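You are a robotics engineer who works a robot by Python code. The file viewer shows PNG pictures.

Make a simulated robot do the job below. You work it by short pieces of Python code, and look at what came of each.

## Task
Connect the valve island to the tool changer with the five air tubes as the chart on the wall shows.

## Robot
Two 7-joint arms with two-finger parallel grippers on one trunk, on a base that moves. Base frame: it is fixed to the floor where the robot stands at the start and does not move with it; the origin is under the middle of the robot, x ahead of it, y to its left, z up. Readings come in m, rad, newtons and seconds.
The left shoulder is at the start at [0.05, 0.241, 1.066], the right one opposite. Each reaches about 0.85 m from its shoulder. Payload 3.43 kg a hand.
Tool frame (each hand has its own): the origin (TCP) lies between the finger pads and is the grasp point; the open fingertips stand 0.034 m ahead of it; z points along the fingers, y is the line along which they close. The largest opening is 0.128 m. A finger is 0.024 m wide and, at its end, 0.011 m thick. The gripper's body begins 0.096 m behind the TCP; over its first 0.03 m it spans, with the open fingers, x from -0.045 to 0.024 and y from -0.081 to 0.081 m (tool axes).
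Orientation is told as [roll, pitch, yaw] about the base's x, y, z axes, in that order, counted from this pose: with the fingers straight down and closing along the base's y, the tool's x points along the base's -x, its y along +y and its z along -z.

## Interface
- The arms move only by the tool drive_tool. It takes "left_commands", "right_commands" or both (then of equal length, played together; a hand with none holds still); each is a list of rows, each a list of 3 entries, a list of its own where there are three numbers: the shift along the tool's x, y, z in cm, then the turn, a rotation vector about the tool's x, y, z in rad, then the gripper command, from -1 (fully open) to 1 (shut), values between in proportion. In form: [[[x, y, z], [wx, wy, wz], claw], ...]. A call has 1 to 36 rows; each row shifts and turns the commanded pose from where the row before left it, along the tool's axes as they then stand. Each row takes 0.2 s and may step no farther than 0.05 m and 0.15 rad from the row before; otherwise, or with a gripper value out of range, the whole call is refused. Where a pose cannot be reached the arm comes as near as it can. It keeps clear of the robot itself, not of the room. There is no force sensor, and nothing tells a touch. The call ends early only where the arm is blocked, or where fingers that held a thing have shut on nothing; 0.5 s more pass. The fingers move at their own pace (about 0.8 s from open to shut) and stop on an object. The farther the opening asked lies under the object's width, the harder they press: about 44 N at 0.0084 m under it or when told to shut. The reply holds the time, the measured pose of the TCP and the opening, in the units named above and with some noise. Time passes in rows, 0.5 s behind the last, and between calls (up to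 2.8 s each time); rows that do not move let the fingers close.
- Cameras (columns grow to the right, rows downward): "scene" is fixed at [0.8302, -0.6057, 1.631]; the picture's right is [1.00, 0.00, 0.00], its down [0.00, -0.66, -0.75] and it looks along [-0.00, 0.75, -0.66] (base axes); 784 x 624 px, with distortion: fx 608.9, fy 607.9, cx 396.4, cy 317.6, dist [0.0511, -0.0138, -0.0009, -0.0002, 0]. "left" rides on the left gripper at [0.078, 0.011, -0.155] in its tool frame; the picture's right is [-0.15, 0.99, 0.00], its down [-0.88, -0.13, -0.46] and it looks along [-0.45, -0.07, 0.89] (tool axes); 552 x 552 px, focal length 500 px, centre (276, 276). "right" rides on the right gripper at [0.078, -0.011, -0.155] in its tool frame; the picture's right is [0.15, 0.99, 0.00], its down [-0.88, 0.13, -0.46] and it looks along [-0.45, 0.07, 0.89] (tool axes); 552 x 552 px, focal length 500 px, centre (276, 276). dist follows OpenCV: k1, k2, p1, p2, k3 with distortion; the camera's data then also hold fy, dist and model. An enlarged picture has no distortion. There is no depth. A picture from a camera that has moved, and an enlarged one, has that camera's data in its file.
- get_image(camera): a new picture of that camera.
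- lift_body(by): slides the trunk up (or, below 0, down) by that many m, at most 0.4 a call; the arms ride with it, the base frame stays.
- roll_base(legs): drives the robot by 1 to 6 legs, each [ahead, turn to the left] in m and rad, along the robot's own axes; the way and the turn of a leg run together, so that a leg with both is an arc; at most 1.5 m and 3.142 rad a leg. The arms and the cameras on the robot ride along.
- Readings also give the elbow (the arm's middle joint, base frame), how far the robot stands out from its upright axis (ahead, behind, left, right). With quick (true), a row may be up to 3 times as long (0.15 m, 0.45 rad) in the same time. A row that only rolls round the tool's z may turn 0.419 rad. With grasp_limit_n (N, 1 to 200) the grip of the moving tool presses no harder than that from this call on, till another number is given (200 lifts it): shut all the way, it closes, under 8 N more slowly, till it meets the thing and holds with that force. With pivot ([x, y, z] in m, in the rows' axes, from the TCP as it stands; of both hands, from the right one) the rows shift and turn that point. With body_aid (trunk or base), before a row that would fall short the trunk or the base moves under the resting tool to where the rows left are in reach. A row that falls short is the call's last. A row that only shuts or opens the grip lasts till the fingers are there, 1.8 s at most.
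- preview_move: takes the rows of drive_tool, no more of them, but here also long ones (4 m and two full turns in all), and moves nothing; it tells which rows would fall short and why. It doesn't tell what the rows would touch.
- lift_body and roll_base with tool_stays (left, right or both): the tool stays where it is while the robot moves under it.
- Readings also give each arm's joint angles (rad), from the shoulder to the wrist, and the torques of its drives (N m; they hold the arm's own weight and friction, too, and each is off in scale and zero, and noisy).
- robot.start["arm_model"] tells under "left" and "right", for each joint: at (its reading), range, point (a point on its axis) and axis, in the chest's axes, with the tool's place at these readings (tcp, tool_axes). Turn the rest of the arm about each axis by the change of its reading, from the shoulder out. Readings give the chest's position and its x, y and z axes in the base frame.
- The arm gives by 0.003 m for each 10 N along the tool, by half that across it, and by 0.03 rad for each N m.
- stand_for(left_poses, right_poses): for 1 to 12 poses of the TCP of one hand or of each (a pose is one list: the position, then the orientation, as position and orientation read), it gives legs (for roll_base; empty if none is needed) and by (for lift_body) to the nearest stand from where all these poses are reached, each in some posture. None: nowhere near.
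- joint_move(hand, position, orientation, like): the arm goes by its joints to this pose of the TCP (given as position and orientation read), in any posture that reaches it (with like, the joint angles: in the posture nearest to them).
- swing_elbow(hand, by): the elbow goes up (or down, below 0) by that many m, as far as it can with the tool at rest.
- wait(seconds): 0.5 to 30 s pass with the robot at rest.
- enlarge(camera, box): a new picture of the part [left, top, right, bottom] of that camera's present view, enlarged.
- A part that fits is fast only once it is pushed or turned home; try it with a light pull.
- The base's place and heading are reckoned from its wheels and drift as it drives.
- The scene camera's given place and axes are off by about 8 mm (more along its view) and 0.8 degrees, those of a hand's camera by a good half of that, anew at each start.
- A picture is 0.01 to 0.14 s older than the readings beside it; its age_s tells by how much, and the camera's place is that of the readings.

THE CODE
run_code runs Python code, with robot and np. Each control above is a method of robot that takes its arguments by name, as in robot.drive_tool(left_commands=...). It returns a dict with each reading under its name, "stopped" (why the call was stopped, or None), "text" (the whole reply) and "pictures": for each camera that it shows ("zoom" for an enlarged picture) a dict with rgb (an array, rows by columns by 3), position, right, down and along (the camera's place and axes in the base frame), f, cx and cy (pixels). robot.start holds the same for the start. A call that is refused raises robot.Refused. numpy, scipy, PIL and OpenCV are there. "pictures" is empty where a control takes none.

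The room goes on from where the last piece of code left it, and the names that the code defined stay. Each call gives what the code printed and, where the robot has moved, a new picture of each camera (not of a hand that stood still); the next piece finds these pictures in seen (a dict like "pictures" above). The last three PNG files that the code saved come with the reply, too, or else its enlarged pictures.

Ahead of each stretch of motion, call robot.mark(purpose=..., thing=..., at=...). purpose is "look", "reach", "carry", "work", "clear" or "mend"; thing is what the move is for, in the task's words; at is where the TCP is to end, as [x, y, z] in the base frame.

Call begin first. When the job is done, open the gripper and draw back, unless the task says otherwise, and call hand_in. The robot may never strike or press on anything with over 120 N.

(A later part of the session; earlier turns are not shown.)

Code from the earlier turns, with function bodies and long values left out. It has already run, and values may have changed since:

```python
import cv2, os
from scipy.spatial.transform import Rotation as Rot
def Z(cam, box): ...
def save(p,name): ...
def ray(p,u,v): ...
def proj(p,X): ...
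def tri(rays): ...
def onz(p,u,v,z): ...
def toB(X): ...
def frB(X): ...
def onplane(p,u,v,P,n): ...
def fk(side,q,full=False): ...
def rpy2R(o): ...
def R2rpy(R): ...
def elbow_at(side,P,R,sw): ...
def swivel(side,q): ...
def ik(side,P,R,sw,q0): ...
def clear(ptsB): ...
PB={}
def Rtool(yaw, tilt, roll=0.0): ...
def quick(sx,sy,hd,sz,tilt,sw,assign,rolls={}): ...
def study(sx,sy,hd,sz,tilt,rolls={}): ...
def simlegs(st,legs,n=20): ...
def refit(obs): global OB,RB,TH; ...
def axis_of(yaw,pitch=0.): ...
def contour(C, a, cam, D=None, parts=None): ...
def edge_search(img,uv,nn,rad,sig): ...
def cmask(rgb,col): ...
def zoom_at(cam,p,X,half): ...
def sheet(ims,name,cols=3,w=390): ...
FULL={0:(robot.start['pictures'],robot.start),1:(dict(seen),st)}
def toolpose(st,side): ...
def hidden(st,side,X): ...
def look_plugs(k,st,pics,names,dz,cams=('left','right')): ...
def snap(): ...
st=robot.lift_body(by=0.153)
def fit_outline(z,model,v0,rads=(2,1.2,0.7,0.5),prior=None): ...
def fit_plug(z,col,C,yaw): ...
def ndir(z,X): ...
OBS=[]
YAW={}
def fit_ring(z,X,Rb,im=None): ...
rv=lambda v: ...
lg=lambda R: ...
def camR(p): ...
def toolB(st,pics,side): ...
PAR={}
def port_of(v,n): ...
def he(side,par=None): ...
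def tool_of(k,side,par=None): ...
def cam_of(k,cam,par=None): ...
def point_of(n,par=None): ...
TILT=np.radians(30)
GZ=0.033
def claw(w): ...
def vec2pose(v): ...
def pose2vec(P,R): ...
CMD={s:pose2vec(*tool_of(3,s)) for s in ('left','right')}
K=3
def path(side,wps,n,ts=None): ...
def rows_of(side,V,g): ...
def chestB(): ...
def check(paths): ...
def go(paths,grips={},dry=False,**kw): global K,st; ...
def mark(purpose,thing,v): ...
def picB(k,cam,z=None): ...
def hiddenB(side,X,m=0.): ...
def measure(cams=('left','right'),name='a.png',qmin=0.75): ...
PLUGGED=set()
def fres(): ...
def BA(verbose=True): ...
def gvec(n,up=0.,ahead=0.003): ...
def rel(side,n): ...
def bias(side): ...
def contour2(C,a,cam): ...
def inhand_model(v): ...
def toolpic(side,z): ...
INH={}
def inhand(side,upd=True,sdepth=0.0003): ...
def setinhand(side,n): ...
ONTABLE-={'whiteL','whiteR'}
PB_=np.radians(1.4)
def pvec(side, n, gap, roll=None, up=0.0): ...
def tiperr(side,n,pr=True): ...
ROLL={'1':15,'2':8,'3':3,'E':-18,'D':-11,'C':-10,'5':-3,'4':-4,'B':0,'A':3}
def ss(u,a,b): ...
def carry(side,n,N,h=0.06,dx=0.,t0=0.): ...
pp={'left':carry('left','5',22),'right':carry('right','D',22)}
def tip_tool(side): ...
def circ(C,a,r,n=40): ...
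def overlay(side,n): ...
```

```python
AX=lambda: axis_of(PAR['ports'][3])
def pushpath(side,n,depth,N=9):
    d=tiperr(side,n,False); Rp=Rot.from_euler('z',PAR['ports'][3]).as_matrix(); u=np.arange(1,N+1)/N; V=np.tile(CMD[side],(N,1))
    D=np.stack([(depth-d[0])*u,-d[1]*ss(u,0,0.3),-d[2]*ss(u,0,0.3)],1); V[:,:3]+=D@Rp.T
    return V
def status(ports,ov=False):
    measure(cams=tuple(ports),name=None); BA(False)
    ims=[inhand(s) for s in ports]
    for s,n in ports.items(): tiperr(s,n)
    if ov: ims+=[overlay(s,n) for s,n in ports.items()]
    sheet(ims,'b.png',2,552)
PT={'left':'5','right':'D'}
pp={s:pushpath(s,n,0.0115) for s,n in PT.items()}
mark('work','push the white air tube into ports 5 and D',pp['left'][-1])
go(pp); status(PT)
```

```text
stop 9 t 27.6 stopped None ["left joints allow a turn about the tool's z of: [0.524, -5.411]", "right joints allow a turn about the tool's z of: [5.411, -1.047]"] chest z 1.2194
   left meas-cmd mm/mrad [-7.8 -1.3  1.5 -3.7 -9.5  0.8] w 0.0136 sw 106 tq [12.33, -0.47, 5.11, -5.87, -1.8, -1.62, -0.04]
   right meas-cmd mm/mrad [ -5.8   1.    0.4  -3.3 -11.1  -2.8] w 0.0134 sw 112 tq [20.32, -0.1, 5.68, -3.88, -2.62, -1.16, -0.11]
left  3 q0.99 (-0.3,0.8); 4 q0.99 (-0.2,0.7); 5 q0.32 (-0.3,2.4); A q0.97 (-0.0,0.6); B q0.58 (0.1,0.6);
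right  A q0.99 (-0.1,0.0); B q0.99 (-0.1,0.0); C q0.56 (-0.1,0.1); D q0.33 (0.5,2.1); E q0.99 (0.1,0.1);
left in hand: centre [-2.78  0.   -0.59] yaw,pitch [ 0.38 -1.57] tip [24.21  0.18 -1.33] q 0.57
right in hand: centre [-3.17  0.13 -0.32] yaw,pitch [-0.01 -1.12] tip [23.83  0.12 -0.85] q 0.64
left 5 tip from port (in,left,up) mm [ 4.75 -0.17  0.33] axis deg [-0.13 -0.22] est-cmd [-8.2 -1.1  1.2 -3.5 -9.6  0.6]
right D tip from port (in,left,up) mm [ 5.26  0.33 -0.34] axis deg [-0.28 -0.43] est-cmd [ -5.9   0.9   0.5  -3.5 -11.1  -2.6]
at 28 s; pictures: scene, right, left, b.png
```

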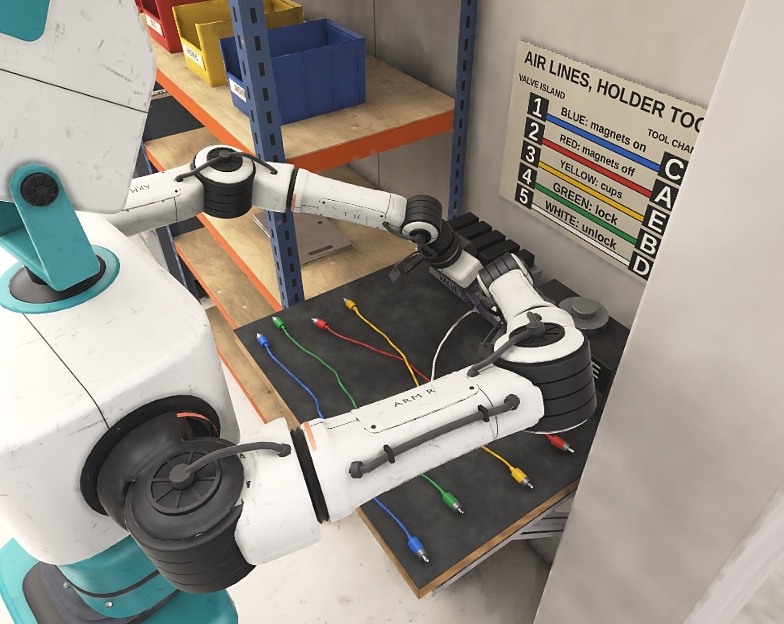

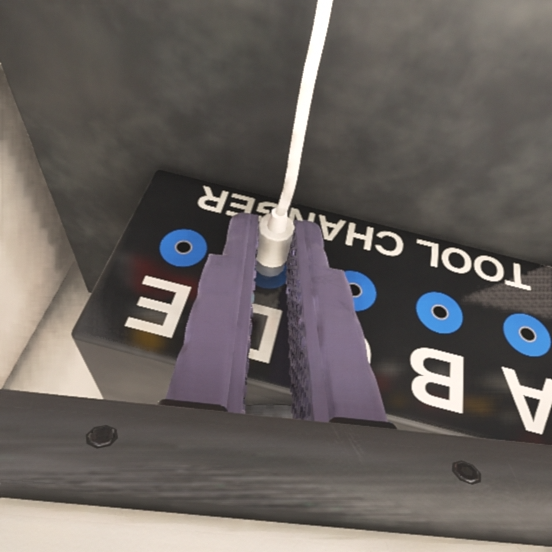

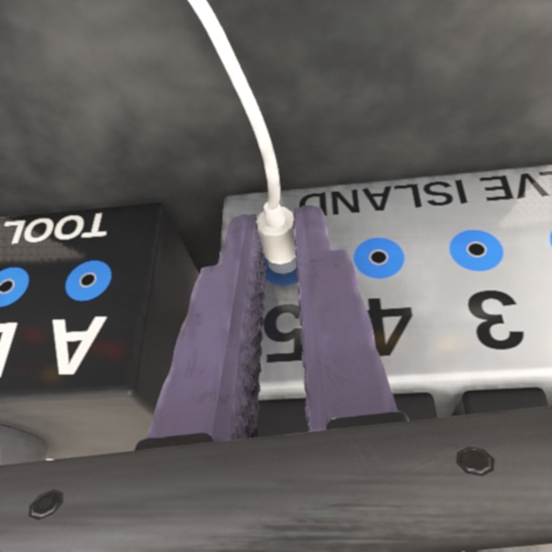

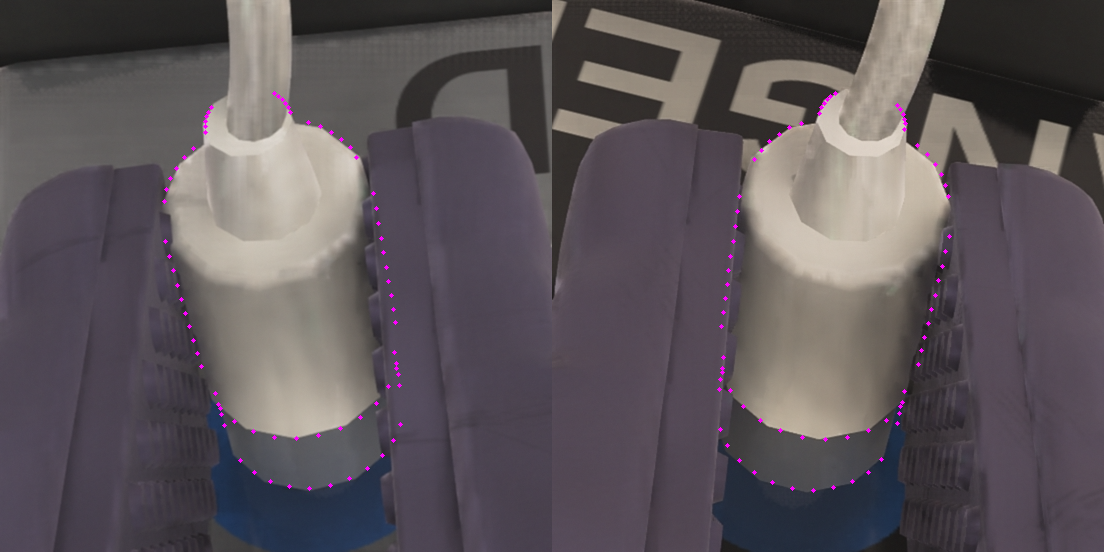

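```python
def force(side,k0):
    q=st[side+'_joint angles']; p,r,pts,axs=fk(side,q,True); g=p+r@tip_tool(side)[0]; J=np.cross(axs,g-pts)
    dt=np.array(st[side+'_joint torques'])-FULL[k0][1][side+'_joint torques']; w=1/np.array([.7,.7,.5,.5,.15,.15,.1])
    F=-np.linalg.lstsq(J*w[:,None],dt*w,rcond=None)[0]; return (chestB()[1]@F).round(1)
K0=8
print([force(s,K0) for s in PT])
def along(side,d,N): 
    V=np.tile(CMD[side],(N,1)); V[:,:3]+=np.outer(np.arange(1,N+1)/N*d,AX()); return V
if max(np.linalg.norm(force(s,K0)) for s in PT)<16:
    go({s:along(s,0.008,4) for s in PT}); status(PT); print([force(s,K0) for s in PT])
```

```text
[array([-11.3,  -0.9,   2.2]), array([-10.3,  -0.8,  -0.2])]
stop 10 t 28.8 stopped None ["left joints allow a turn about the tool's z of: [0.524, -5.411]", "right joints allow a turn about the tool's z of: [5.411, -1.047]"] chest z 1.2201
   left meas-cmd mm/mrad [-12.   -0.8   1.2   0.5 -18.8   5. ] w 0.0136 sw 105 tq [14.18, -1.3, 5.73, -7.21, -2.4, -3.26, -0.1]
   right meas-cmd mm/mrad [ -9.7   0.9   1.   -4.6 -17.2  -5.5] w 0.0134 sw 112 tq [22.34, -0.42, 6.63, -5.46, -3.38, -2.05, -0.13]
left  3 q0.99 (0.3,0.1); 4 q0.99 (0.4,0.0); 5 q0.28 (-0.6,3.1); A q0.98 (0.5,-0.1);
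right  A q0.78 (0.2,0.2); B q0.99 (0.0,0.2); C q0.64 (-0.1,0.1); D q0.21 (0.3,2.7); E q0.98 (-0.1,0.1);
left in hand: centre [-2.83  0.   -0.65] yaw,pitch [ 0.33 -1.66] tip [24.16  0.16 -1.43] q 0.57
right in hand: centre [-3.2   0.07 -0.37] yaw,pitch [-0.11 -1.33] tip [23.8   0.02 -1.  ] q 0.65
left 5 tip from port (in,left,up) mm [ 8.72 -0.17  0.25] axis deg [ 0.05 -0.84] est-cmd [-12.2  -1.1   1.3   0.6 -18.8   4.7]
right D tip from port (in,left,up) mm [ 9.61  0.21 -0.37] axis deg [-0.47 -0.98] est-cmd [ -9.5   1.    0.7  -4.7 -17.2  -5.6]
[array([-18.9,   0.8,   2.8]), array([-15.1,  -2.1,  -0.7])]
at 29 s; pictures: scene, right, left, b.png
```

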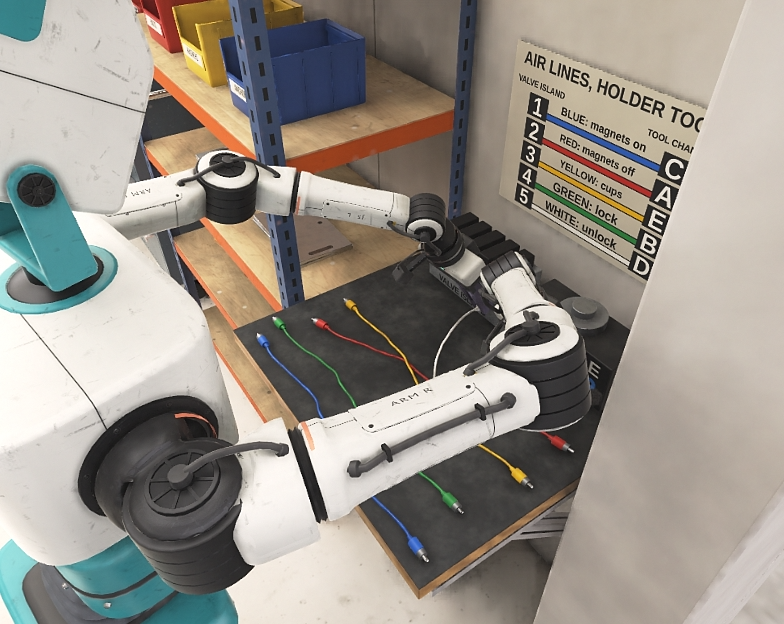

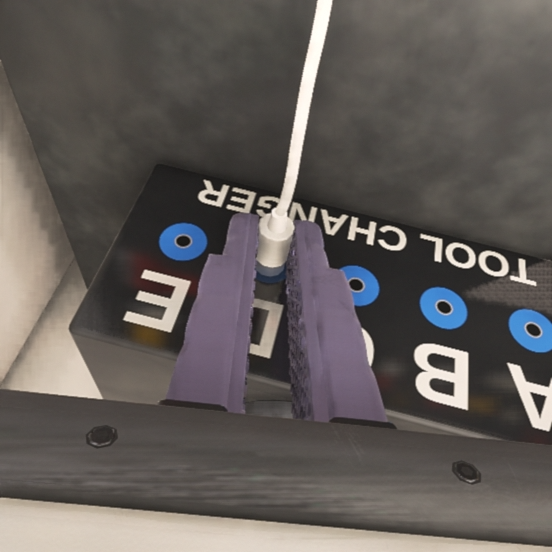

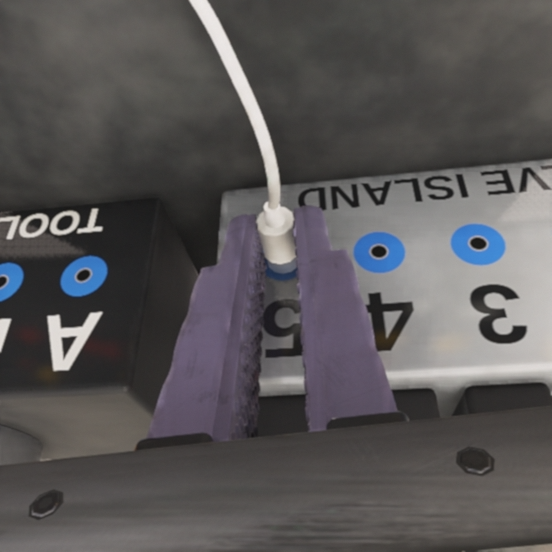

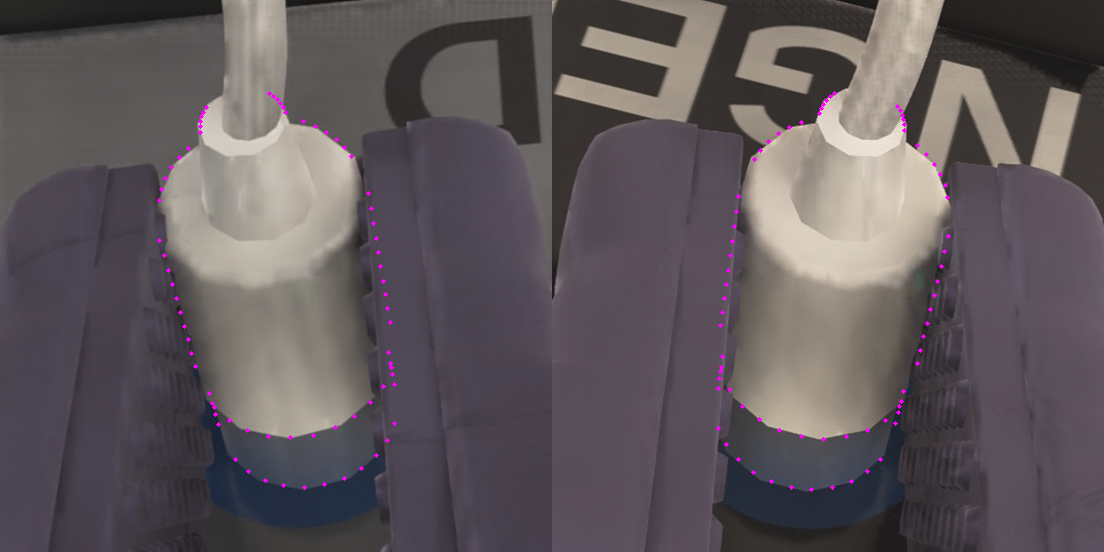

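```python
go({'left':along('left',0.003,2),'right':along('right',0.004,2)}); status(PT); print([force(s,K0) for s in PT])
B0={'left':-0.0015,'right':0.0002}
def pull(extra=0.004,N=5):
    go({s:along(s,(bias(s)[0]-B0[s])-extra,N) for s in PT}); status(PT); print([force(s,K0) for s in PT])
mark('work','light pull on the white air tube at ports 5 and D',along('left',-0.018,1)[-1])
pull()
```

```text
stop 11 t 29.5 stopped None ["left joints allow a turn about the tool's z of: [0.524, -5.411]", "right joints allow a turn about the tool's z of: [5.411, -1.047]"] chest z 1.219
   left meas-cmd mm/mrad [-15.    0.1   1.1   0.8 -25.3   6. ] w 0.0136 sw 105 tq [15.32, -0.52, 5.74, -8.61, -3.08, -3.98, -0.1]
   right meas-cmd mm/mrad [-13.2   1.5   1.3  -2.4 -21.6  -5.6] w 0.0134 sw 112 tq [23.88, -0.01, 7.03, -7.14, -4.42, -2.86, -0.12]
left  3 q0.99 (1.2,-0.3); 4 q0.99 (1.2,-0.3); 5 q0.28 (0.7,1.6); A q0.98 (1.3,-0.3);
right  A q0.78 (0.6,1.0); B q0.99 (0.4,0.8); C q0.64 (0.3,0.8); D q0.19 (0.7,3.3); E q0.99 (0.4,0.8);
left in hand: centre [-2.86 -0.01 -0.69] yaw,pitch [ 0.26 -1.55] tip [24.13  0.11 -1.43] q 0.58
right in hand: centre [-3.24  0.08 -0.43] yaw,pitch [-0.1  -1.36] tip [23.75  0.03 -1.07] q 0.65
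left 5 tip from port (in,left,up) mm [ 8.69 -0.16  0.23] axis deg [-0.  -1.1] est-cmd [-15.1  -0.9   1.4   0.6 -25.3   5.9]
right D tip from port (in,left,up) mm [ 9.61  0.2  -0.42] axis deg [-0.4  -1.25] est-cmd [-13.4   1.1   0.8  -2.4 -21.7  -5.9]
[array([-23.6,   0.1,   3.2]), array([-21.4,  -2.7,   0.1])]
stop 12 t 30.8 stopped None ["left joints allow a turn about the tool's z of: [0.698, -5.411]", "right joints allow a turn about the tool's z of: [5.411, -1.047]"] chest z 1.2199
   left meas-cmd mm/mrad [ 4.  -0.3  0.3 -5.1  9.6 -2. ] w 0.0136 sw 107 tq [10.15, -0.6, 4.15, -1.31, 0.07, 0.44, -0.04]
   right meas-cmd mm/mrad [ 4.3  1.1  0.5  0.9  8.1 -0.5] w 0.0134 sw 112 tq [16.78, -0.3, 4.66, -0.12, 0.11, 0.69, -0.14]
left  3 q0.99 (0.2,0.6); 4 q0.99 (0.5,0.5); 5 q0.31 (-0.1,3.6); A q0.98 (1.5,0.5);
right  A q0.83 (0.5,0.2); B q0.99 (0.3,0.2); C q0.64 (0.3,0.3); D q0.25 (1.0,3.1); E q0.98 (0.3,0.4);
left in hand: centre [-2.86 -0.04 -0.68] yaw,pitch [ 0.22 -1.29] tip [24.14  0.07 -1.29] q 0.56
right in hand: centre [-3.25  0.11 -0.44] yaw,pitch [-0.19 -1.14] tip [23.74  0.02 -0.98] q 0.64
left 5 tip from port (in,left,up) mm [ 8.79 -0.1   0.41] axis deg [-0.2   1.16] est-cmd [ 2.7 -0.8  0.6 -5.3  9.6 -1.9]
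right D tip from port (in,left,up) mm [ 9.58  0.26 -0.07] axis deg [0.04 0.64] est-cmd [ 4.3  0.8  0.3  0.4  8.1 -0. ]
[array([ 4.5, -1.3, -1.1]), array([ 5.7,  1.1, -2.5])]
at 31 s; pictures: scene, b.png
```

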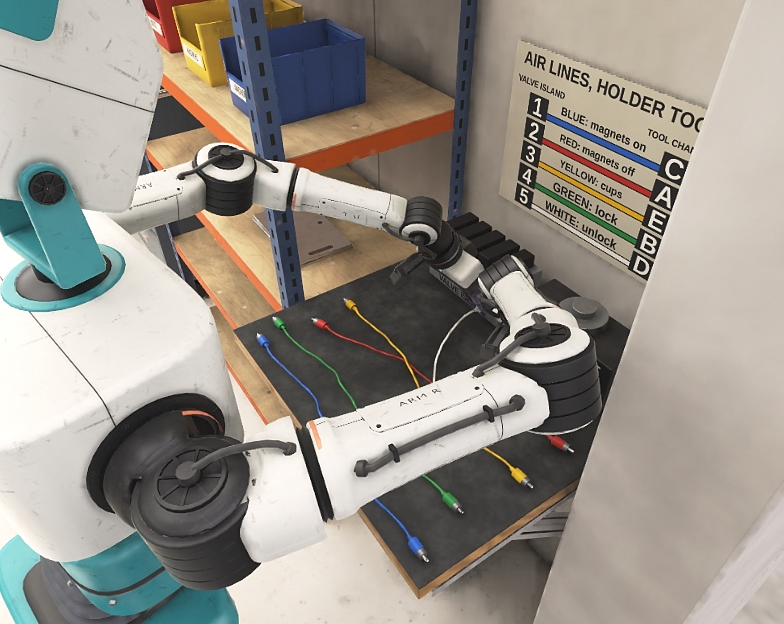

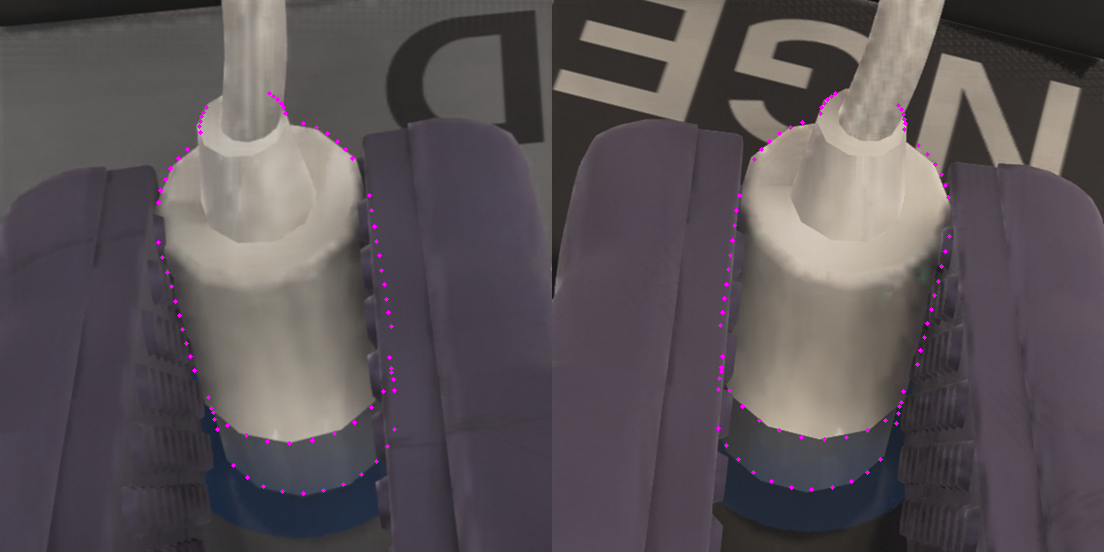

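```python
PLUGGED|={'5','D'}
YAW['yellowL']=np.radians(91.6);YAW['yellowR']=np.radians(-88.6);YAW['redR']=np.radians(-77.9);YAW['redL']=np.radians(108.0)
def transit(side,n,N,h=0.045):
    a=CMD[side].copy(); e=gvec(n,0.026); u=np.arange(1,N+1)/N; V=np.tile(a,(N,1)); d=e-a
    V[:,0]+=d[0]*ss(u,0.04,0.9)
    V[:,1]+=d[1]*ss(u,0.1,0.72)
    V[:,2]+=h*ss(u,-0.02,0.2)+(d[2]-h)*ss(u,0.6,1)
    V[:,3]+=d[3]*ss(u,0.14,0.98); V[:,4]+=d[4]*ss(u,0.15,0.8); V[:,5]+=d[5]*ss(u,0.25,0.9)
    return V
pp={'left':transit('left','yellowL',21),'right':transit('right','yellowR',21)}
go(pp,dry=True)
```

```text
left arm axis clearance 0.087 (row 12) hand 0.074 reach 0.569
right arm axis clearance 0.095 (row 1) hand 0.036 reach 0.505
hand-hand 0.039
max step [(np.float64(2.38), np.float64(0.137)), (np.float64(1.63), np.float64(0.131))]
every row is in reach
at 31 s; pictures: scene
```

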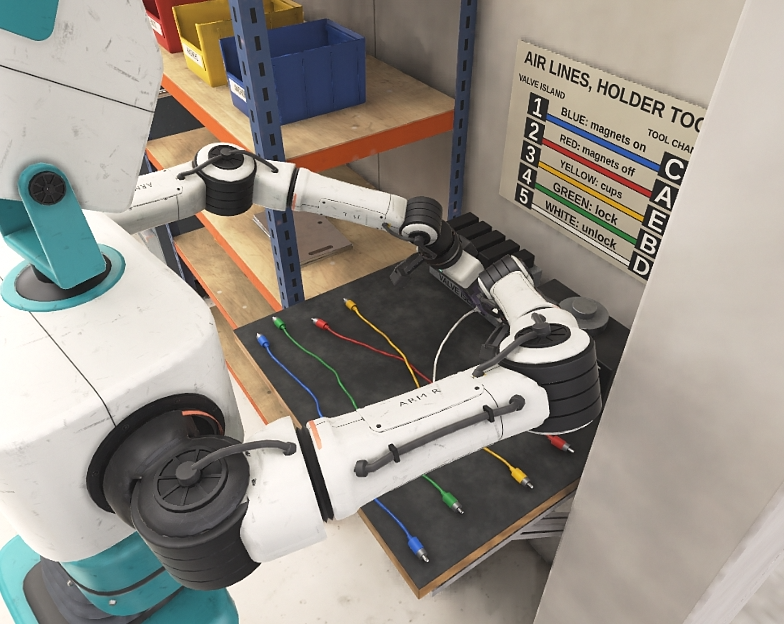

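```python
def release(thing):
    mark('clear',thing,CMD['left']); go({s:np.array([CMD[s]]) for s in CMD},{s:claw(0.026) for s in CMD})
    assert min(st['left_width'],st['right_width'])>0.021
release('white air tube')
mark('reach','yellow air tube, both ends',gvec('yellowL'))
go(pp)
measure(); BA(2)
rel('left','yellowL');rel('right','yellowR')
```

```text
stop 13 t 31.7 stopped None ["left joints allow a turn about the tool's z of: [0.698, -5.411]", "right joints allow a turn about the tool's z of: [5.411, -1.047]"] chest z 1.2193
   left meas-cmd mm/mrad [-1.1  0.4  0.9  3.7  3.3  2.6] w 0.0266 sw 107 tq [10.31, -1.83, 4.59, -1.96, -0.18, -0.26, -0.01]
   right meas-cmd mm/mrad [ 0.8  1.5  2.1  3.5 -2.5 -0.9] w 0.0262 sw 112 tq [16.67, -0.85, 4.75, -1.18, -0.6, 0.07, -0.14]
stop 14 t 36.3 stopped None ["left joints allow a turn about the tool's z of: [2.269, -3.665]", "right joints allow a turn about the tool's z of: [3.316, -2.618]"] chest z 1.2189
   left meas-cmd mm/mrad [-0.  -0.5 -0.5 -3.8  1.3 -1.1] w 0.0266 sw 115 tq [9.85, -0.94, 4.46, -1.67, -0.43, 0.28, 0.03]
   right meas-cmd mm/mrad [1.1 1.5 1.1 1.  2.2 0.5] w 0.0262 sw 108 tq [15.2, -0.59, 4.6, -0.01, -0.34, 0.55, -0.13]
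left  redL q0.82 (-0.8,-0.7) yaw 108.1 sc 1.008; yellowL q0.95 (1.4,-1.0) yaw 92.4 sc 0.993;
right  redR q0.93 (0.9,0.4) yaw -78.0 sc 0.989; yellowR q0.95 (-0.6,0.5) yaw -88.2 sc 0.987;
heleft [ 0.67 -0.35  2.69 -1.   -3.43  1.26] +- [0.36 0.23 0.46 1.06 1.05 0.53]
heright [ 6.47  1.41 -7.87  3.8  -6.56 12.3 ] +- [0.44 0.26 0.48 1.4  1.15 0.54]
ports [ 417.13 -103.17  894.15   -9.54   40.07   50.06] +- [0.29 0.25 0.53 0.64 0.04 0.1 ]
zp [856.07] +- [0.61]
fing [12.17  0.77 33.89] +- [0.33 0.09 0.37]
(14, 'left') rms 8.70 2 [-0.1 -0.2  1.3  0.1 -0.2  0.3]
(14, 'right') rms 2.02 2 [ 0.2 -0.9 -1.5 -0.1 -0.1 -0.6]
left yellowL plug from grasp point (ahead,left,up) mm [ -2.29  -0.04 -27.7 ] hand yaw 91.40 est-cmd [-0.1 -0.7  0.8 -3.5  1.4 -1.3]
right yellowR plug from grasp point (ahead,left,up) mm [ -2.47  -1.5  -26.47] hand yaw -88.58 est-cmd [ 1.3  0.5 -0.3  0.4  2.3  0.6]
at 36 s; pictures: scene, right, left, a.png
```

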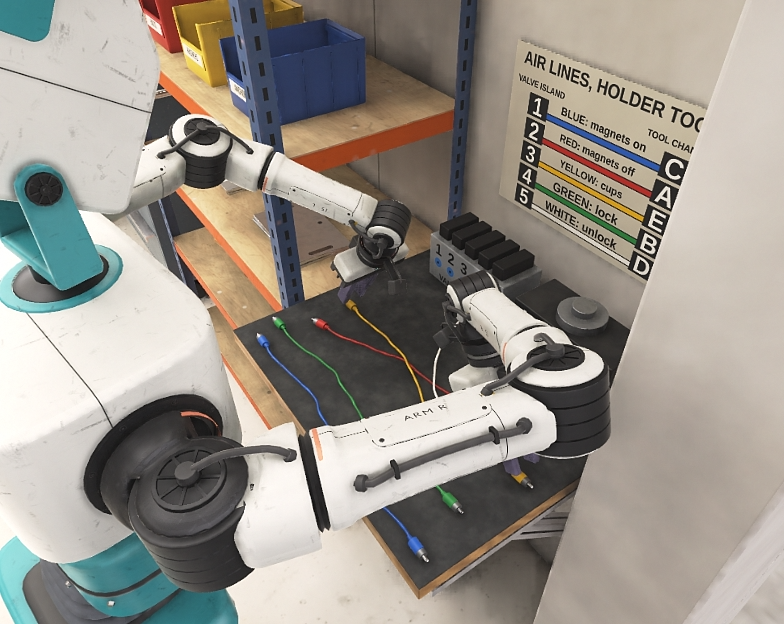

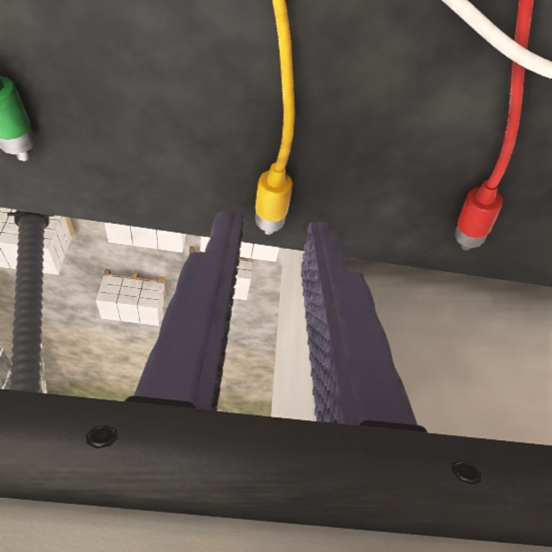

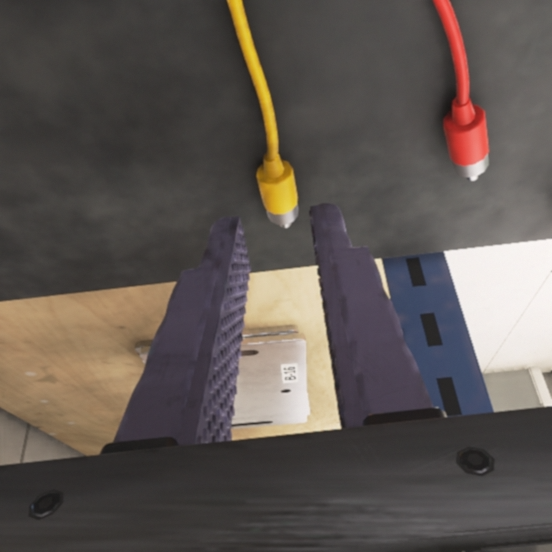

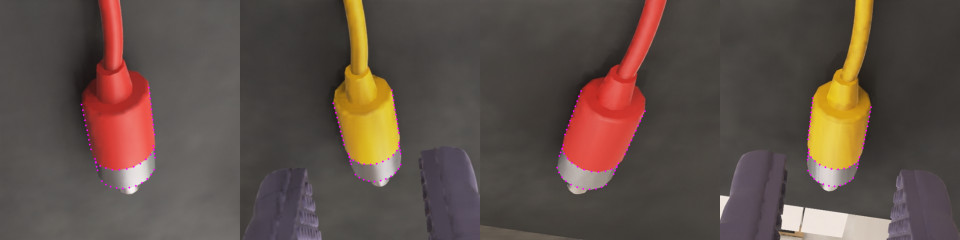

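```python
def renew(n):
    old=n+str(K); PB[old]=PB[n]; PAR['p',old]=PAR['p',n].copy()
    OBS[:]=[(o[0],o[1],old)+tuple(o[3:]) if o[2]==n and o[0]<K else o for o in OBS]
    PB[n]=(point_of(n),YAW[n])
renew('yellowL');renew('yellowR'); BA(2)
YAW['yellowL']=np.radians(92.4);YAW['yellowR']=np.radians(-88.2)
rel('left','yellowL');rel('right','yellowR')
def descend(col):
    nm={'left':col+'L','right':col+'R'}
    go({s:path(s,[gvec(nm[s])-bias(s)*[1,1,.8,1,0,0]],4) for s in nm})
    measure(); BA(2)
    for s in nm: rel(s,nm[s])
descend('yellow')
```

```text
heleft [ 0.6  -0.32  2.88 -1.54 -3.6   1.44] +- [0.36 0.23 0.46 1.07 1.05 0.54]
heright [ 6.32  1.27 -7.93  3.91 -6.   12.32] +- [0.44 0.26 0.48 1.4  1.16 0.54]
ports [ 417.27 -103.26  894.24   -9.63   40.07   50.04] +- [0.29 0.25 0.53 0.65 0.04 0.1 ]
zp [856.24] +- [0.61]
fing [12.05  0.76 33.9 ] +- [0.33 0.09 0.37]
(14, 'left') rms 0.12 2 [-0.5  0.3  0.5  0.   0.2 -0.1]
(14, 'right') rms 0.11 2 [-0.6 -0.  -0.4  0.   0.2 -0. ]
left yellowL plug from grasp point (ahead,left,up) mm [ -3.11   1.51 -26.63] hand yaw 91.38 est-cmd [-0.5 -0.2 -0.1 -3.8  1.3 -0.9]
right yellowR plug from grasp point (ahead,left,up) mm [ -1.11  -1.71 -27.42] hand yaw -88.54 est-cmd [0.6 1.4 0.7 1.  2.2 0.3]
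stop 15 t 37.3 stopped None ["left joints allow a turn about the tool's z of: [2.269, -3.665]", "right joints allow a turn about the tool's z of: [3.491, -2.618]"] chest z 1.2189
   left meas-cmd mm/mrad [ 1.2 -0.7  1.5 -3.1  3.6  0.3] w 0.0266 sw 115 tq [9.86, -1.62, 4.44, -1.69, -0.41, 0.3, 0.06]
   right meas-cmd mm/mrad [ 1.3  0.7  0.8 -2.5  2.2  0.2] w 0.0262 sw 109 tq [14.97, -0.81, 4.59, -0.33, -0.39, 0.42, -0.11]
left  redL q0.81 (-0.7,0.2) yaw 108.2 sc 1.006; yellowL q0.93 (-0.9,0.1) yaw 92.4 sc 0.986;
right  redR q0.93 (-0.2,0.8) yaw -77.9 sc 0.987; yellowR q0.93 (0.0,0.9) yaw -88.2 sc 0.986;
heleft [ 0.58 -0.28  2.85 -1.55 -3.75  1.49] +- [0.36 0.23 0.46 1.07 1.05 0.53]
heright [ 6.32  1.26 -7.94  3.81 -5.99 12.36] +- [0.43 0.26 0.48 1.4  1.16 0.53]
ports [ 417.31 -103.28  894.29   -9.71   40.07   50.04] +- [0.29 0.25 0.52 0.63 0.04 0.1 ]
zp [856.34] +- [0.59]
fing [12.02  0.76 33.9 ] +- [0.33 0.09 0.37]
(15, 'left') rms 0.32 2 [-0.6  0.1 -0.1  0.  -0.1  0.1]
(15, 'right') rms 0.26 2 [-0.1  0.5 -0.5  0.1 -0.1 -0.1]
left yellowL plug from grasp point (ahead,left,up) mm [-2.66  0.8  -2.14] hand yaw 92.45 est-cmd [ 0.5 -0.6  1.4 -3.   3.6  0.2]
right yellowR plug from grasp point (ahead,left,up) mm [-3.06 -0.6  -0.44] hand yaw -88.40 est-cmd [ 1.2  1.3  0.4 -2.5  2.1  0.3]
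at 37 s; pictures: scene, right, left, a.png
```

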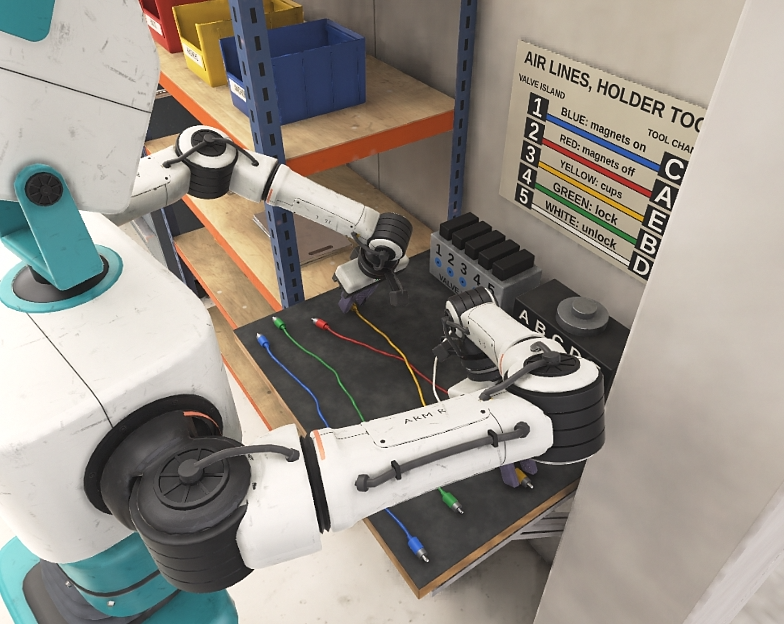

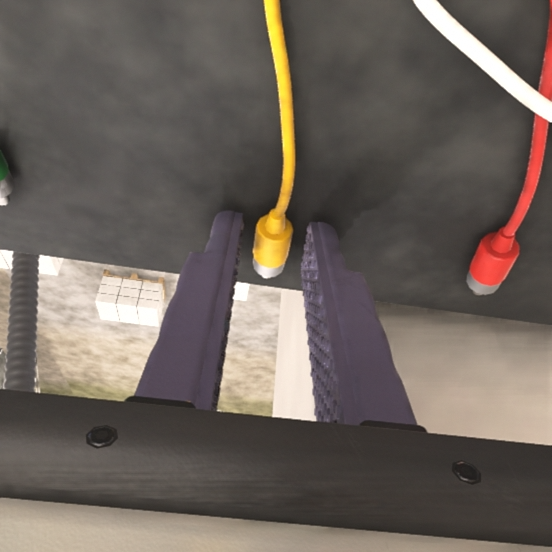

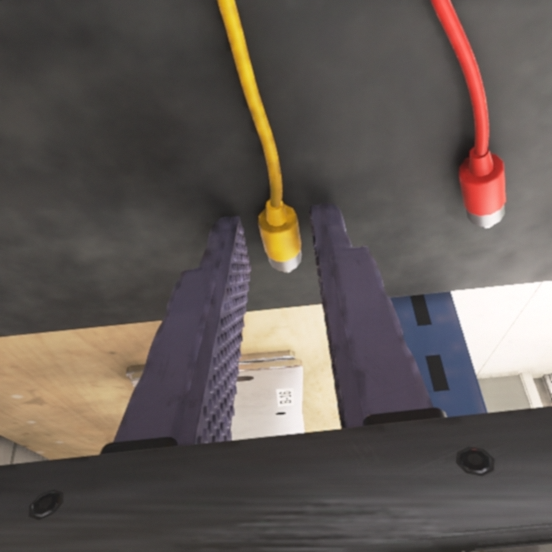

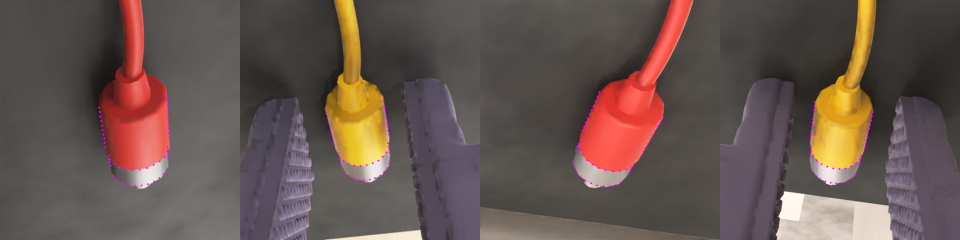

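```python
def grab(col):
    global ONTABLE
    setinhand('left',col+'L');setinhand('right',col+'R')
    ims=[inhand(s) for s in ('left','right')]
    go({s:np.array([CMD[s]]) for s in CMD},{'left':1.,'right':1.})
    ONTABLE-={col+'L',col+'R'}
    for s in INH: INH[s][1]=0;INH[s][3]=0
    ims+=[inhand(s) for s in ('left','right')]
    sheet(ims,'a.png',4,300)
grab('yellow')
PT={'left':'3','right':'E'}; ROLL.update({'3':5,'E':-17})
pp={s:carry(s,n,22) for s,n in PT.items()}
go(pp,dry=True)
```

```text
left in hand: centre [-2.39  0.81 -1.77] yaw,pitch [-0.15 -1.35] tip [24.6   0.74 -2.41] q 0.85
right in hand: centre [-2.77 -0.59 -0.04] yaw,pitch [ 0.3  -1.46] tip [24.22 -0.45 -0.73] q 0.85
stop 16 t 38.3 stopped None ["left joints allow a turn about the tool's z of: [2.269, -3.665]", "right joints allow a turn about the tool's z of: [3.491, -2.618]"] chest z 1.2189
   left meas-cmd mm/mrad [ 1.2 -0.9  1.6 -4.3  3.6  0.2] w 0.0134 sw 115 tq [9.67, -1.11, 4.5, -1.8, -0.31, 0.35, -0.03]
   right meas-cmd mm/mrad [ 1.1  1.4  0.7  6.1  2.  -0.2] w 0.0136 sw 109 tq [14.8, -0.24, 4.51, -0.11, -0.34, 0.56, -0.11]
left in hand: centre [-2.42 -0.35 -1.79] yaw,pitch [-1.12 -1.95] tip [24.55 -0.88 -2.71] q 0.58
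right in hand: centre [-2.64  0.05  0.13] yaw,pitch [ 0.35 -1.21] tip [24.35  0.22 -0.44] q 0.66
left arm axis clearance 0.088 (row 14) hand 0.075 reach 0.550
right arm axis clearance 0.099 (row 21) hand 0.038 reach 0.494
hand-hand 0.067
max step [(np.float64(1.62), np.float64(0.135)), (np.float64(1.61), np.float64(0.13))]
every row is in reach
at 38 s; pictures: scene, right, left, a.png
```

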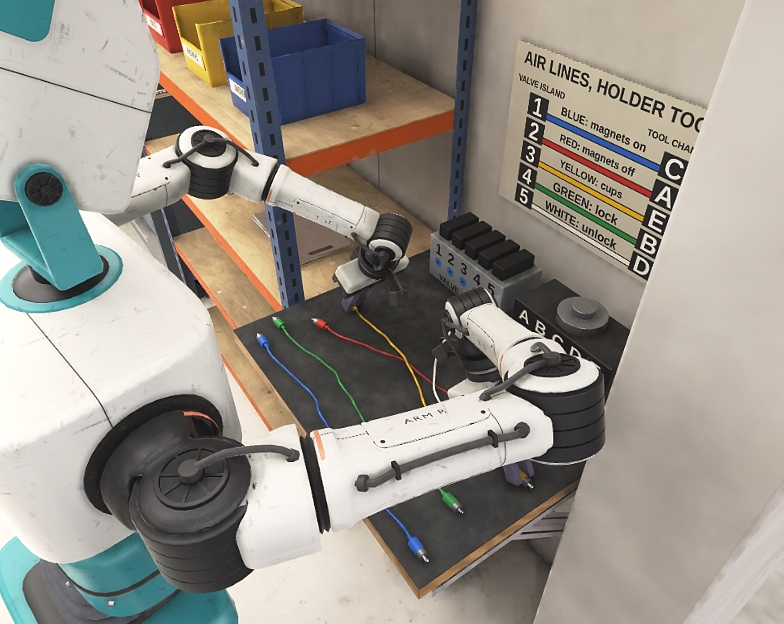

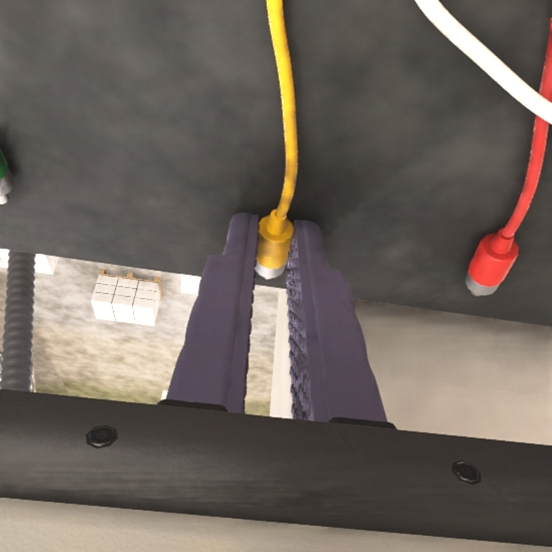

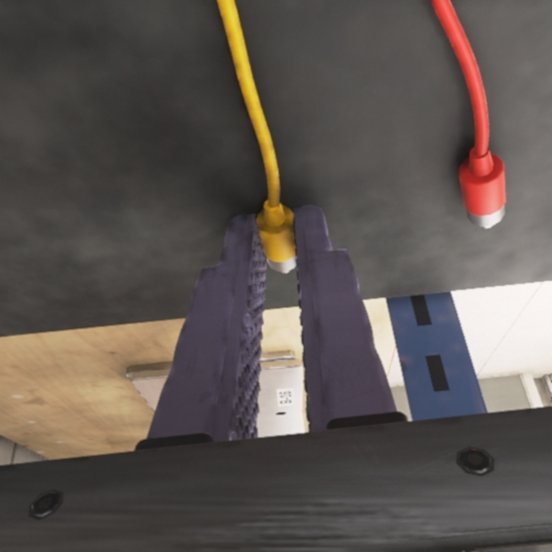

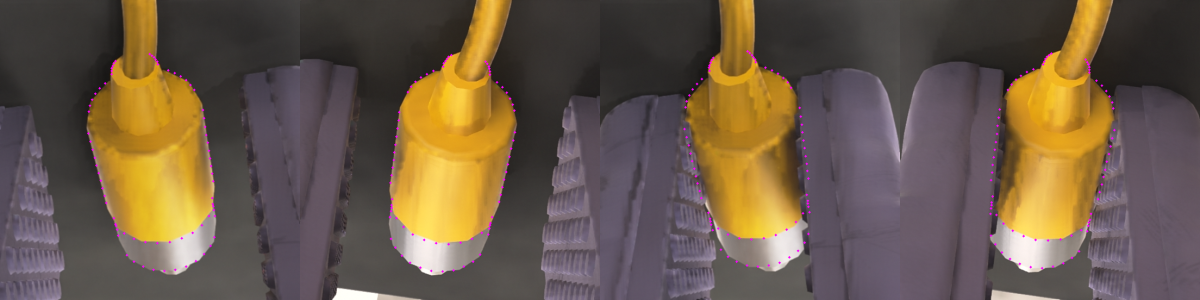

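```python
def inhand(side,upd=True,sdepth=0.0003):
    v0=INH[side]; p=toolpic(side,FULL[K][0][side]); z=toolpic(side,zoom_at(side,p,v0[:3],0.02)); o=z['position']; d0=np.linalg.norm(v0[:3]-o); held=st[side+'_width']<0.016
    N=contour2(*inhand_model(v0),o)[2]; m=np.ones(len(N),bool)
    if held:
        m&=~np.isin(N,['body','collar'])
        for nm in ('mid','front'): i=np.where(N==nm)[0]; m[i[[0,-1]]]=False
    model=lambda v: tuple(x[m] for x in contour2(*inhand_model(v),o))
    pr=lambda v:[(np.linalg.norm(v[:3]-o)-d0)/sdepth*3,(v[4]-v0[4])*2]+([v[3]*20,v[1]*500] if held else [(v[3]-v0[3])*2])
    v,q,e,res,N=fit_outline(z,model,v0,rads=(1.5,1,0.6,0.4),prior=pr)
    im=z['rgb'].copy()
    for u in proj(z,model(v)[0]): cv2.circle(im,(int(round(u[0])),int(round(u[1]))),2,(255,0,255),-1)
    C,a=inhand_model(v); tip=Rtool(0,TILT)@(C+0.027*a-[0,0,GZ])
    print(side,'in hand: centre',(Rtool(0,TILT)@(C-[0,0,GZ])*1000).round(2),'yaw,pitch',np.degrees(v[3:]).round(2),'tip',(tip*1000).round(2),'q %.2f'%q)
    if upd: INH[side]=v
    return im
for s in PT: inhand(s)
pp={s:carry(s,n,22) for s,n in PT.items()}
mark('carry','yellow air tube to valve island port 3 and tool changer port E',pp['left'][-1])
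go(pp); status(PT,True)
```

```text
left in hand: centre [-2.35 -0.05 -1.72] yaw,pitch [-0.08 -1.39] tip [24.64 -0.09 -2.37] q 0.75
right in hand: centre [-2.61 -0.05  0.16] yaw,pitch [ 0.08 -1.22] tip [24.38 -0.01 -0.41] q 0.73
stop 17 t 42.9 stopped None ["left joints allow a turn about the tool's z of: [0.698, -5.411]", "right joints allow a turn about the tool's z of: [5.411, -1.047]"] chest z 1.22
   left meas-cmd mm/mrad [-0.7  0.7  1.3  1.3  2.8 -3.2] w 0.0135 sw 113 tq [10.56, -1.47, 4.92, -1.99, -0.45, -0.17, 0.03]
   right meas-cmd mm/mrad [ 1.7  1.1 -0.6  1.3  3.2  1.5] w 0.0137 sw 115 tq [16.54, -0.83, 5.05, -1.26, -0.74, 0.11, -0.13]
left  1 q0.99 (0.6,-0.9); 2 q0.83 (0.3,-0.8); 3 q0.43 (0.1,-0.6); 4 q0.36 (0.2,-0.8); 5 q0.72 (0.1,-0.8);
right  redR q0.53 (0.7,0.6) yaw -77.8 sc 0.995; B q0.98 (-0.1,-0.6); C q0.99 (0.1,-0.5); D q0.14 (0.5,-0.2); E q0.46 (0.6,-0.2);
left in hand: centre [-2.39 -0.03 -1.77] yaw,pitch [ 0.33 -1.45] tip [24.6   0.13 -2.46] q 0.74
right in hand: centre [-2.64 -0.02  0.13] yaw,pitch [-0.21 -1.26] tip [24.35 -0.12 -0.47] q 0.78
left 3 tip from port (in,left,up) mm [-10.02   0.31   1.63] axis deg [0.13 0.11] est-cmd [ 0.   0.3  1.6  1.1  2.9 -3.2]
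right E tip from port (in,left,up) mm [-8.48  1.17  0.05] axis deg [0.06 0.16] est-cmd [ 1.6  1.1 -0.1  1.4  3.2  1.7]
at 43 s; pictures: scene, right, left, b.png
```

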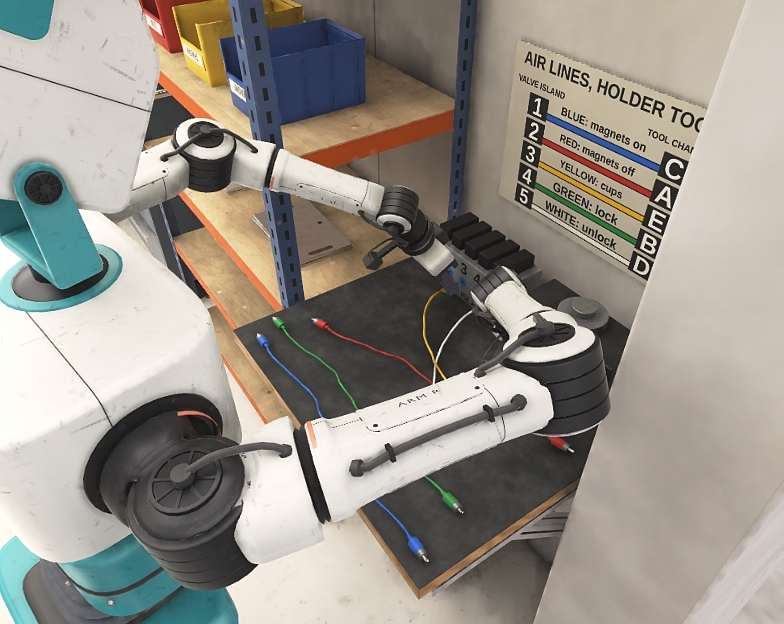

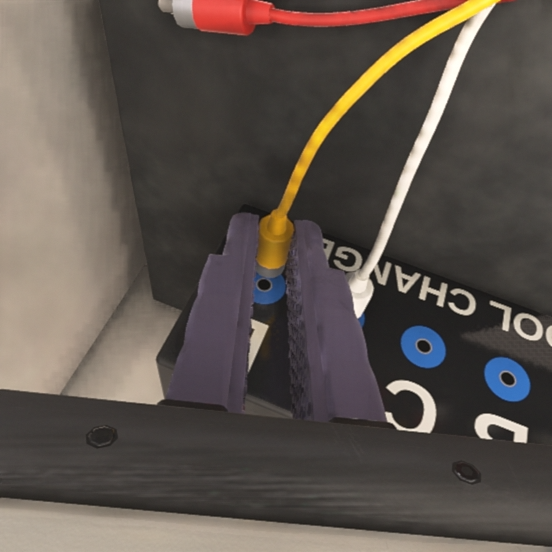

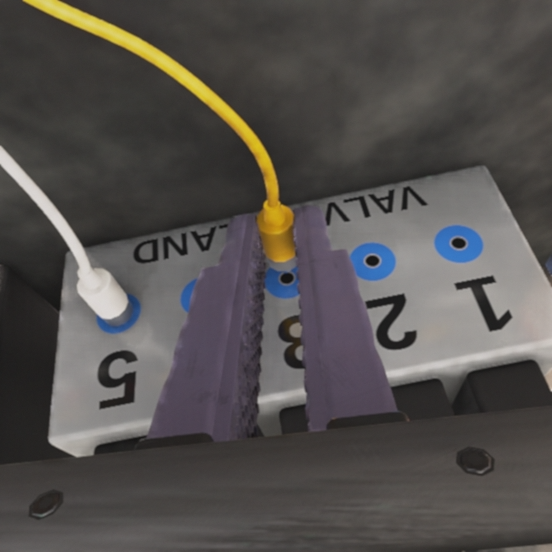

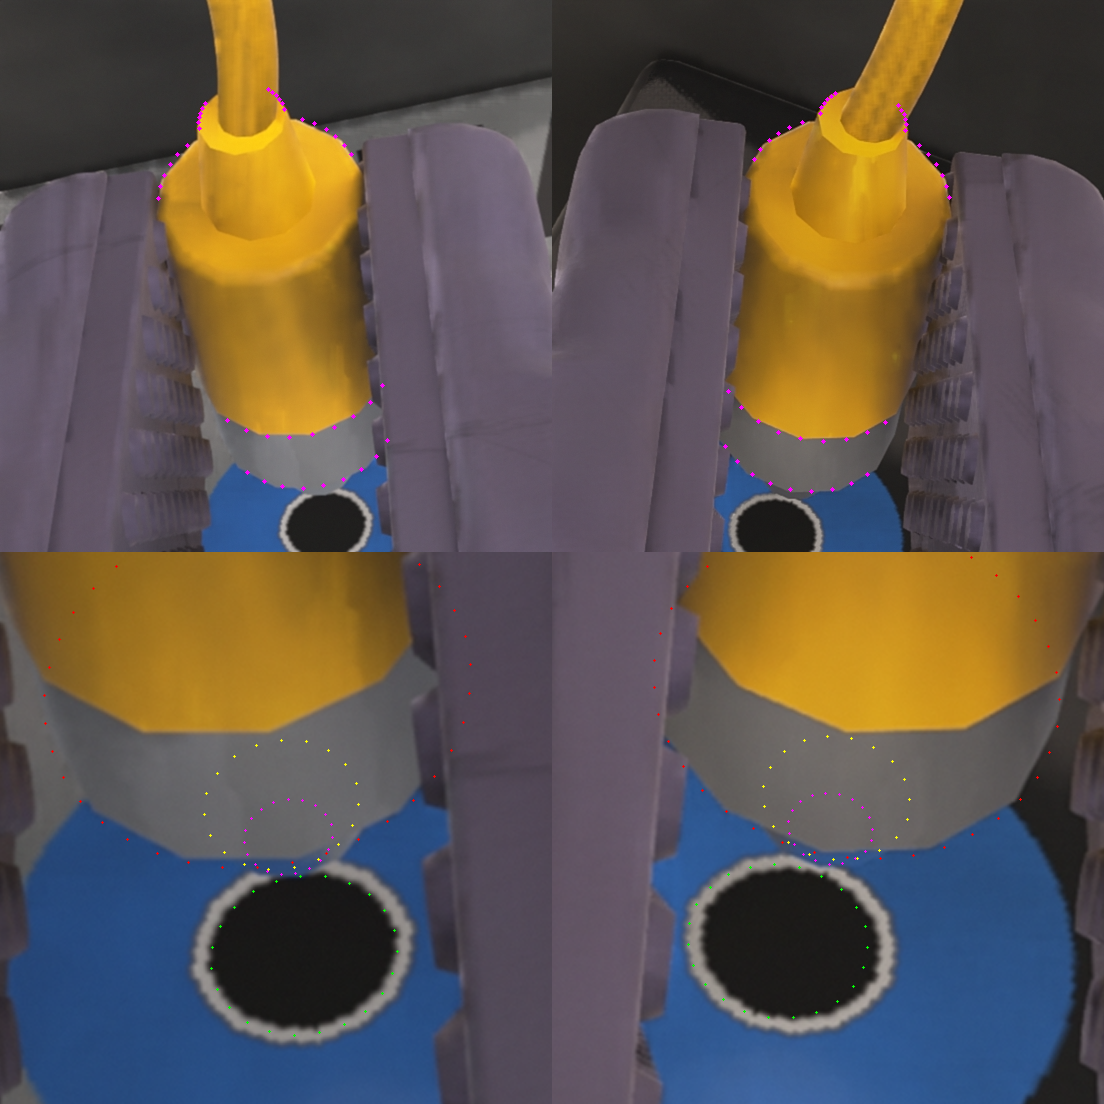

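```python
AIM={'left':np.array([0,-0.00015,0.0003]),'right':np.array([0,0.0003,-0.0002])}
def pushpath(side,n,depth,N=12):
    d=tiperr(side,n,False)-AIM[side]; Rp=Rot.from_euler('z',PAR['ports'][3]).as_matrix(); u=np.arange(1,N+1)/N; V=np.tile(CMD[side],(N,1))
    D=np.stack([(depth-d[0])*(0.5*u+0.5*ss(u,0.1,1)),-d[1]*ss(u,0,0.2),-d[2]*ss(u,0,0.2)],1); V[:,:3]+=D@Rp.T
    return V
def insert(col):
    global K0
    K0=K
    for s in PT: B0[s]=bias(s)[0]
    pp={s:pushpath(s,n,0.022) for s,n in PT.items()}
    mark('work','push the %s air tube into ports %s and %s'%(col,*PT.values()),pp['left'][-1])
    go(pp); status(PT); print([force(s,K0) for s in PT])
    if all(tiperr(s,n,False)[0]>0.008 for s,n in PT.items()) and st['stopped'] is None:
        mark('work','light pull on the %s air tube at ports %s and %s'%(col,*PT.values()),along('left',-0.017,1)[-1]); pull()
insert('yellow')
```

```text
stop 18 t 45.5 stopped None ["left joints allow a turn about the tool's z of: [0.524, -5.585]", "right joints allow a turn about the tool's z of: [5.411, -1.047]"] chest z 1.2194
   left meas-cmd mm/mrad [-13.3   0.9   1.1   5.3 -26.9   2.3] w 0.0135 sw 110 tq [14.84, -1.96, 6.25, -7.18, -2.61, -3.5, -0.06]
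   right meas-cmd mm/mrad [-11.8   1.5   1.2   0.1 -21.    0.5] w 0.0136 sw 115 tq [22.78, 0.35, 5.82, -6.63, -4.17, -2.11, -0.17]
left  1 q0.99 (0.7,-0.5); 2 q0.99 (0.4,-0.5); 3 q0.29 (0.2,1.3); 4 q0.66 (0.5,-0.5); 5 q0.72 (0.5,-0.5);
right  B q0.80 (0.2,0.2); C q0.99 (0.1,0.1); D q0.27 (0.4,0.2); E q0.26 (0.0,2.2);
left in hand: centre [-2.33 -0.04 -1.69] yaw,pitch [0.2  0.32] tip [24.67  0.05 -1.54] q 0.78
right in hand: centre [-2.65 -0.01  0.11] yaw,pitch [-0.16 -1.81] tip [24.33 -0.08 -0.75] q 0.78
left 3 tip from port (in,left,up) mm [ 9.26 -0.05 -0.05] axis deg [0.31 0.17] est-cmd [-12.8   0.5   1.1   5.1 -26.8   2.2]
right E tip from port (in,left,up) mm [8.66 0.15 0.1 ] axis deg [-0.58 -1.71] est-cmd [-11.7   1.4   1.1   0.1 -21.    0.4]
[array([-19.7,   0.1,   2.2]), array([-19.3,  -0.5,   1.2])]
stop 19 t 46.7 stopped None ["left joints allow a turn about the tool's z of: [0.524, -5.411]", "right joints allow a turn about the tool's z of: [5.411, -1.047]"] chest z 1.2198
   left meas-cmd mm/mrad [ 3.3  0.6  0.6  3.7  6.1 -1.9] w 0.0135 sw 112 tq [10.6, -2.1, 5.08, -1.33, 0.32, 0.04, -0.12]
   right meas-cmd mm/mrad [5.7 0.5 0.8 2.6 9.7 3.3] w 0.0136 sw 115 tq [15.32, -0.41, 4.06, 1.01, 0.36, 0.99, -0.08]
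left  1 q0.99 (0.4,-0.2); 2 q0.99 (0.2,-0.1); 3 q0.26 (-0.8,2.6); 4 q0.65 (0.3,-0.2); 5 q0.72 (0.3,-0.2);
right  B q0.86 (-0.6,-0.0); C q0.99 (-0.6,-0.0); D q0.27 (-0.3,0.2); E q0.27 (-0.6,2.1);
left in hand: centre [-2.31 -0.06 -1.67] yaw,pitch [0.1  0.29] tip [24.69 -0.02 -1.53] q 0.81
right in hand: centre [-2.62 -0.01  0.15] yaw,pitch [-0.16 -1.68] tip [24.37 -0.09 -0.64] q 0.78
left 3 tip from port (in,left,up) mm [ 8.98 -0.06  0.22] axis deg [0.03 2.02] est-cmd [ 3.7  0.5  0.5  3.6  6.1 -2. ]
right E tip from port (in,left,up) mm [8.75 0.17 0.45] axis deg [0.11 0.11] est-cmd [5.7 1.  0.7 2.6 9.7 3.3]
[array([ 4. ,  1.3, -1.4]), array([ 7.2,  1. , -1.3])]
at 47 s; pictures: scene, right, left, b.png
```

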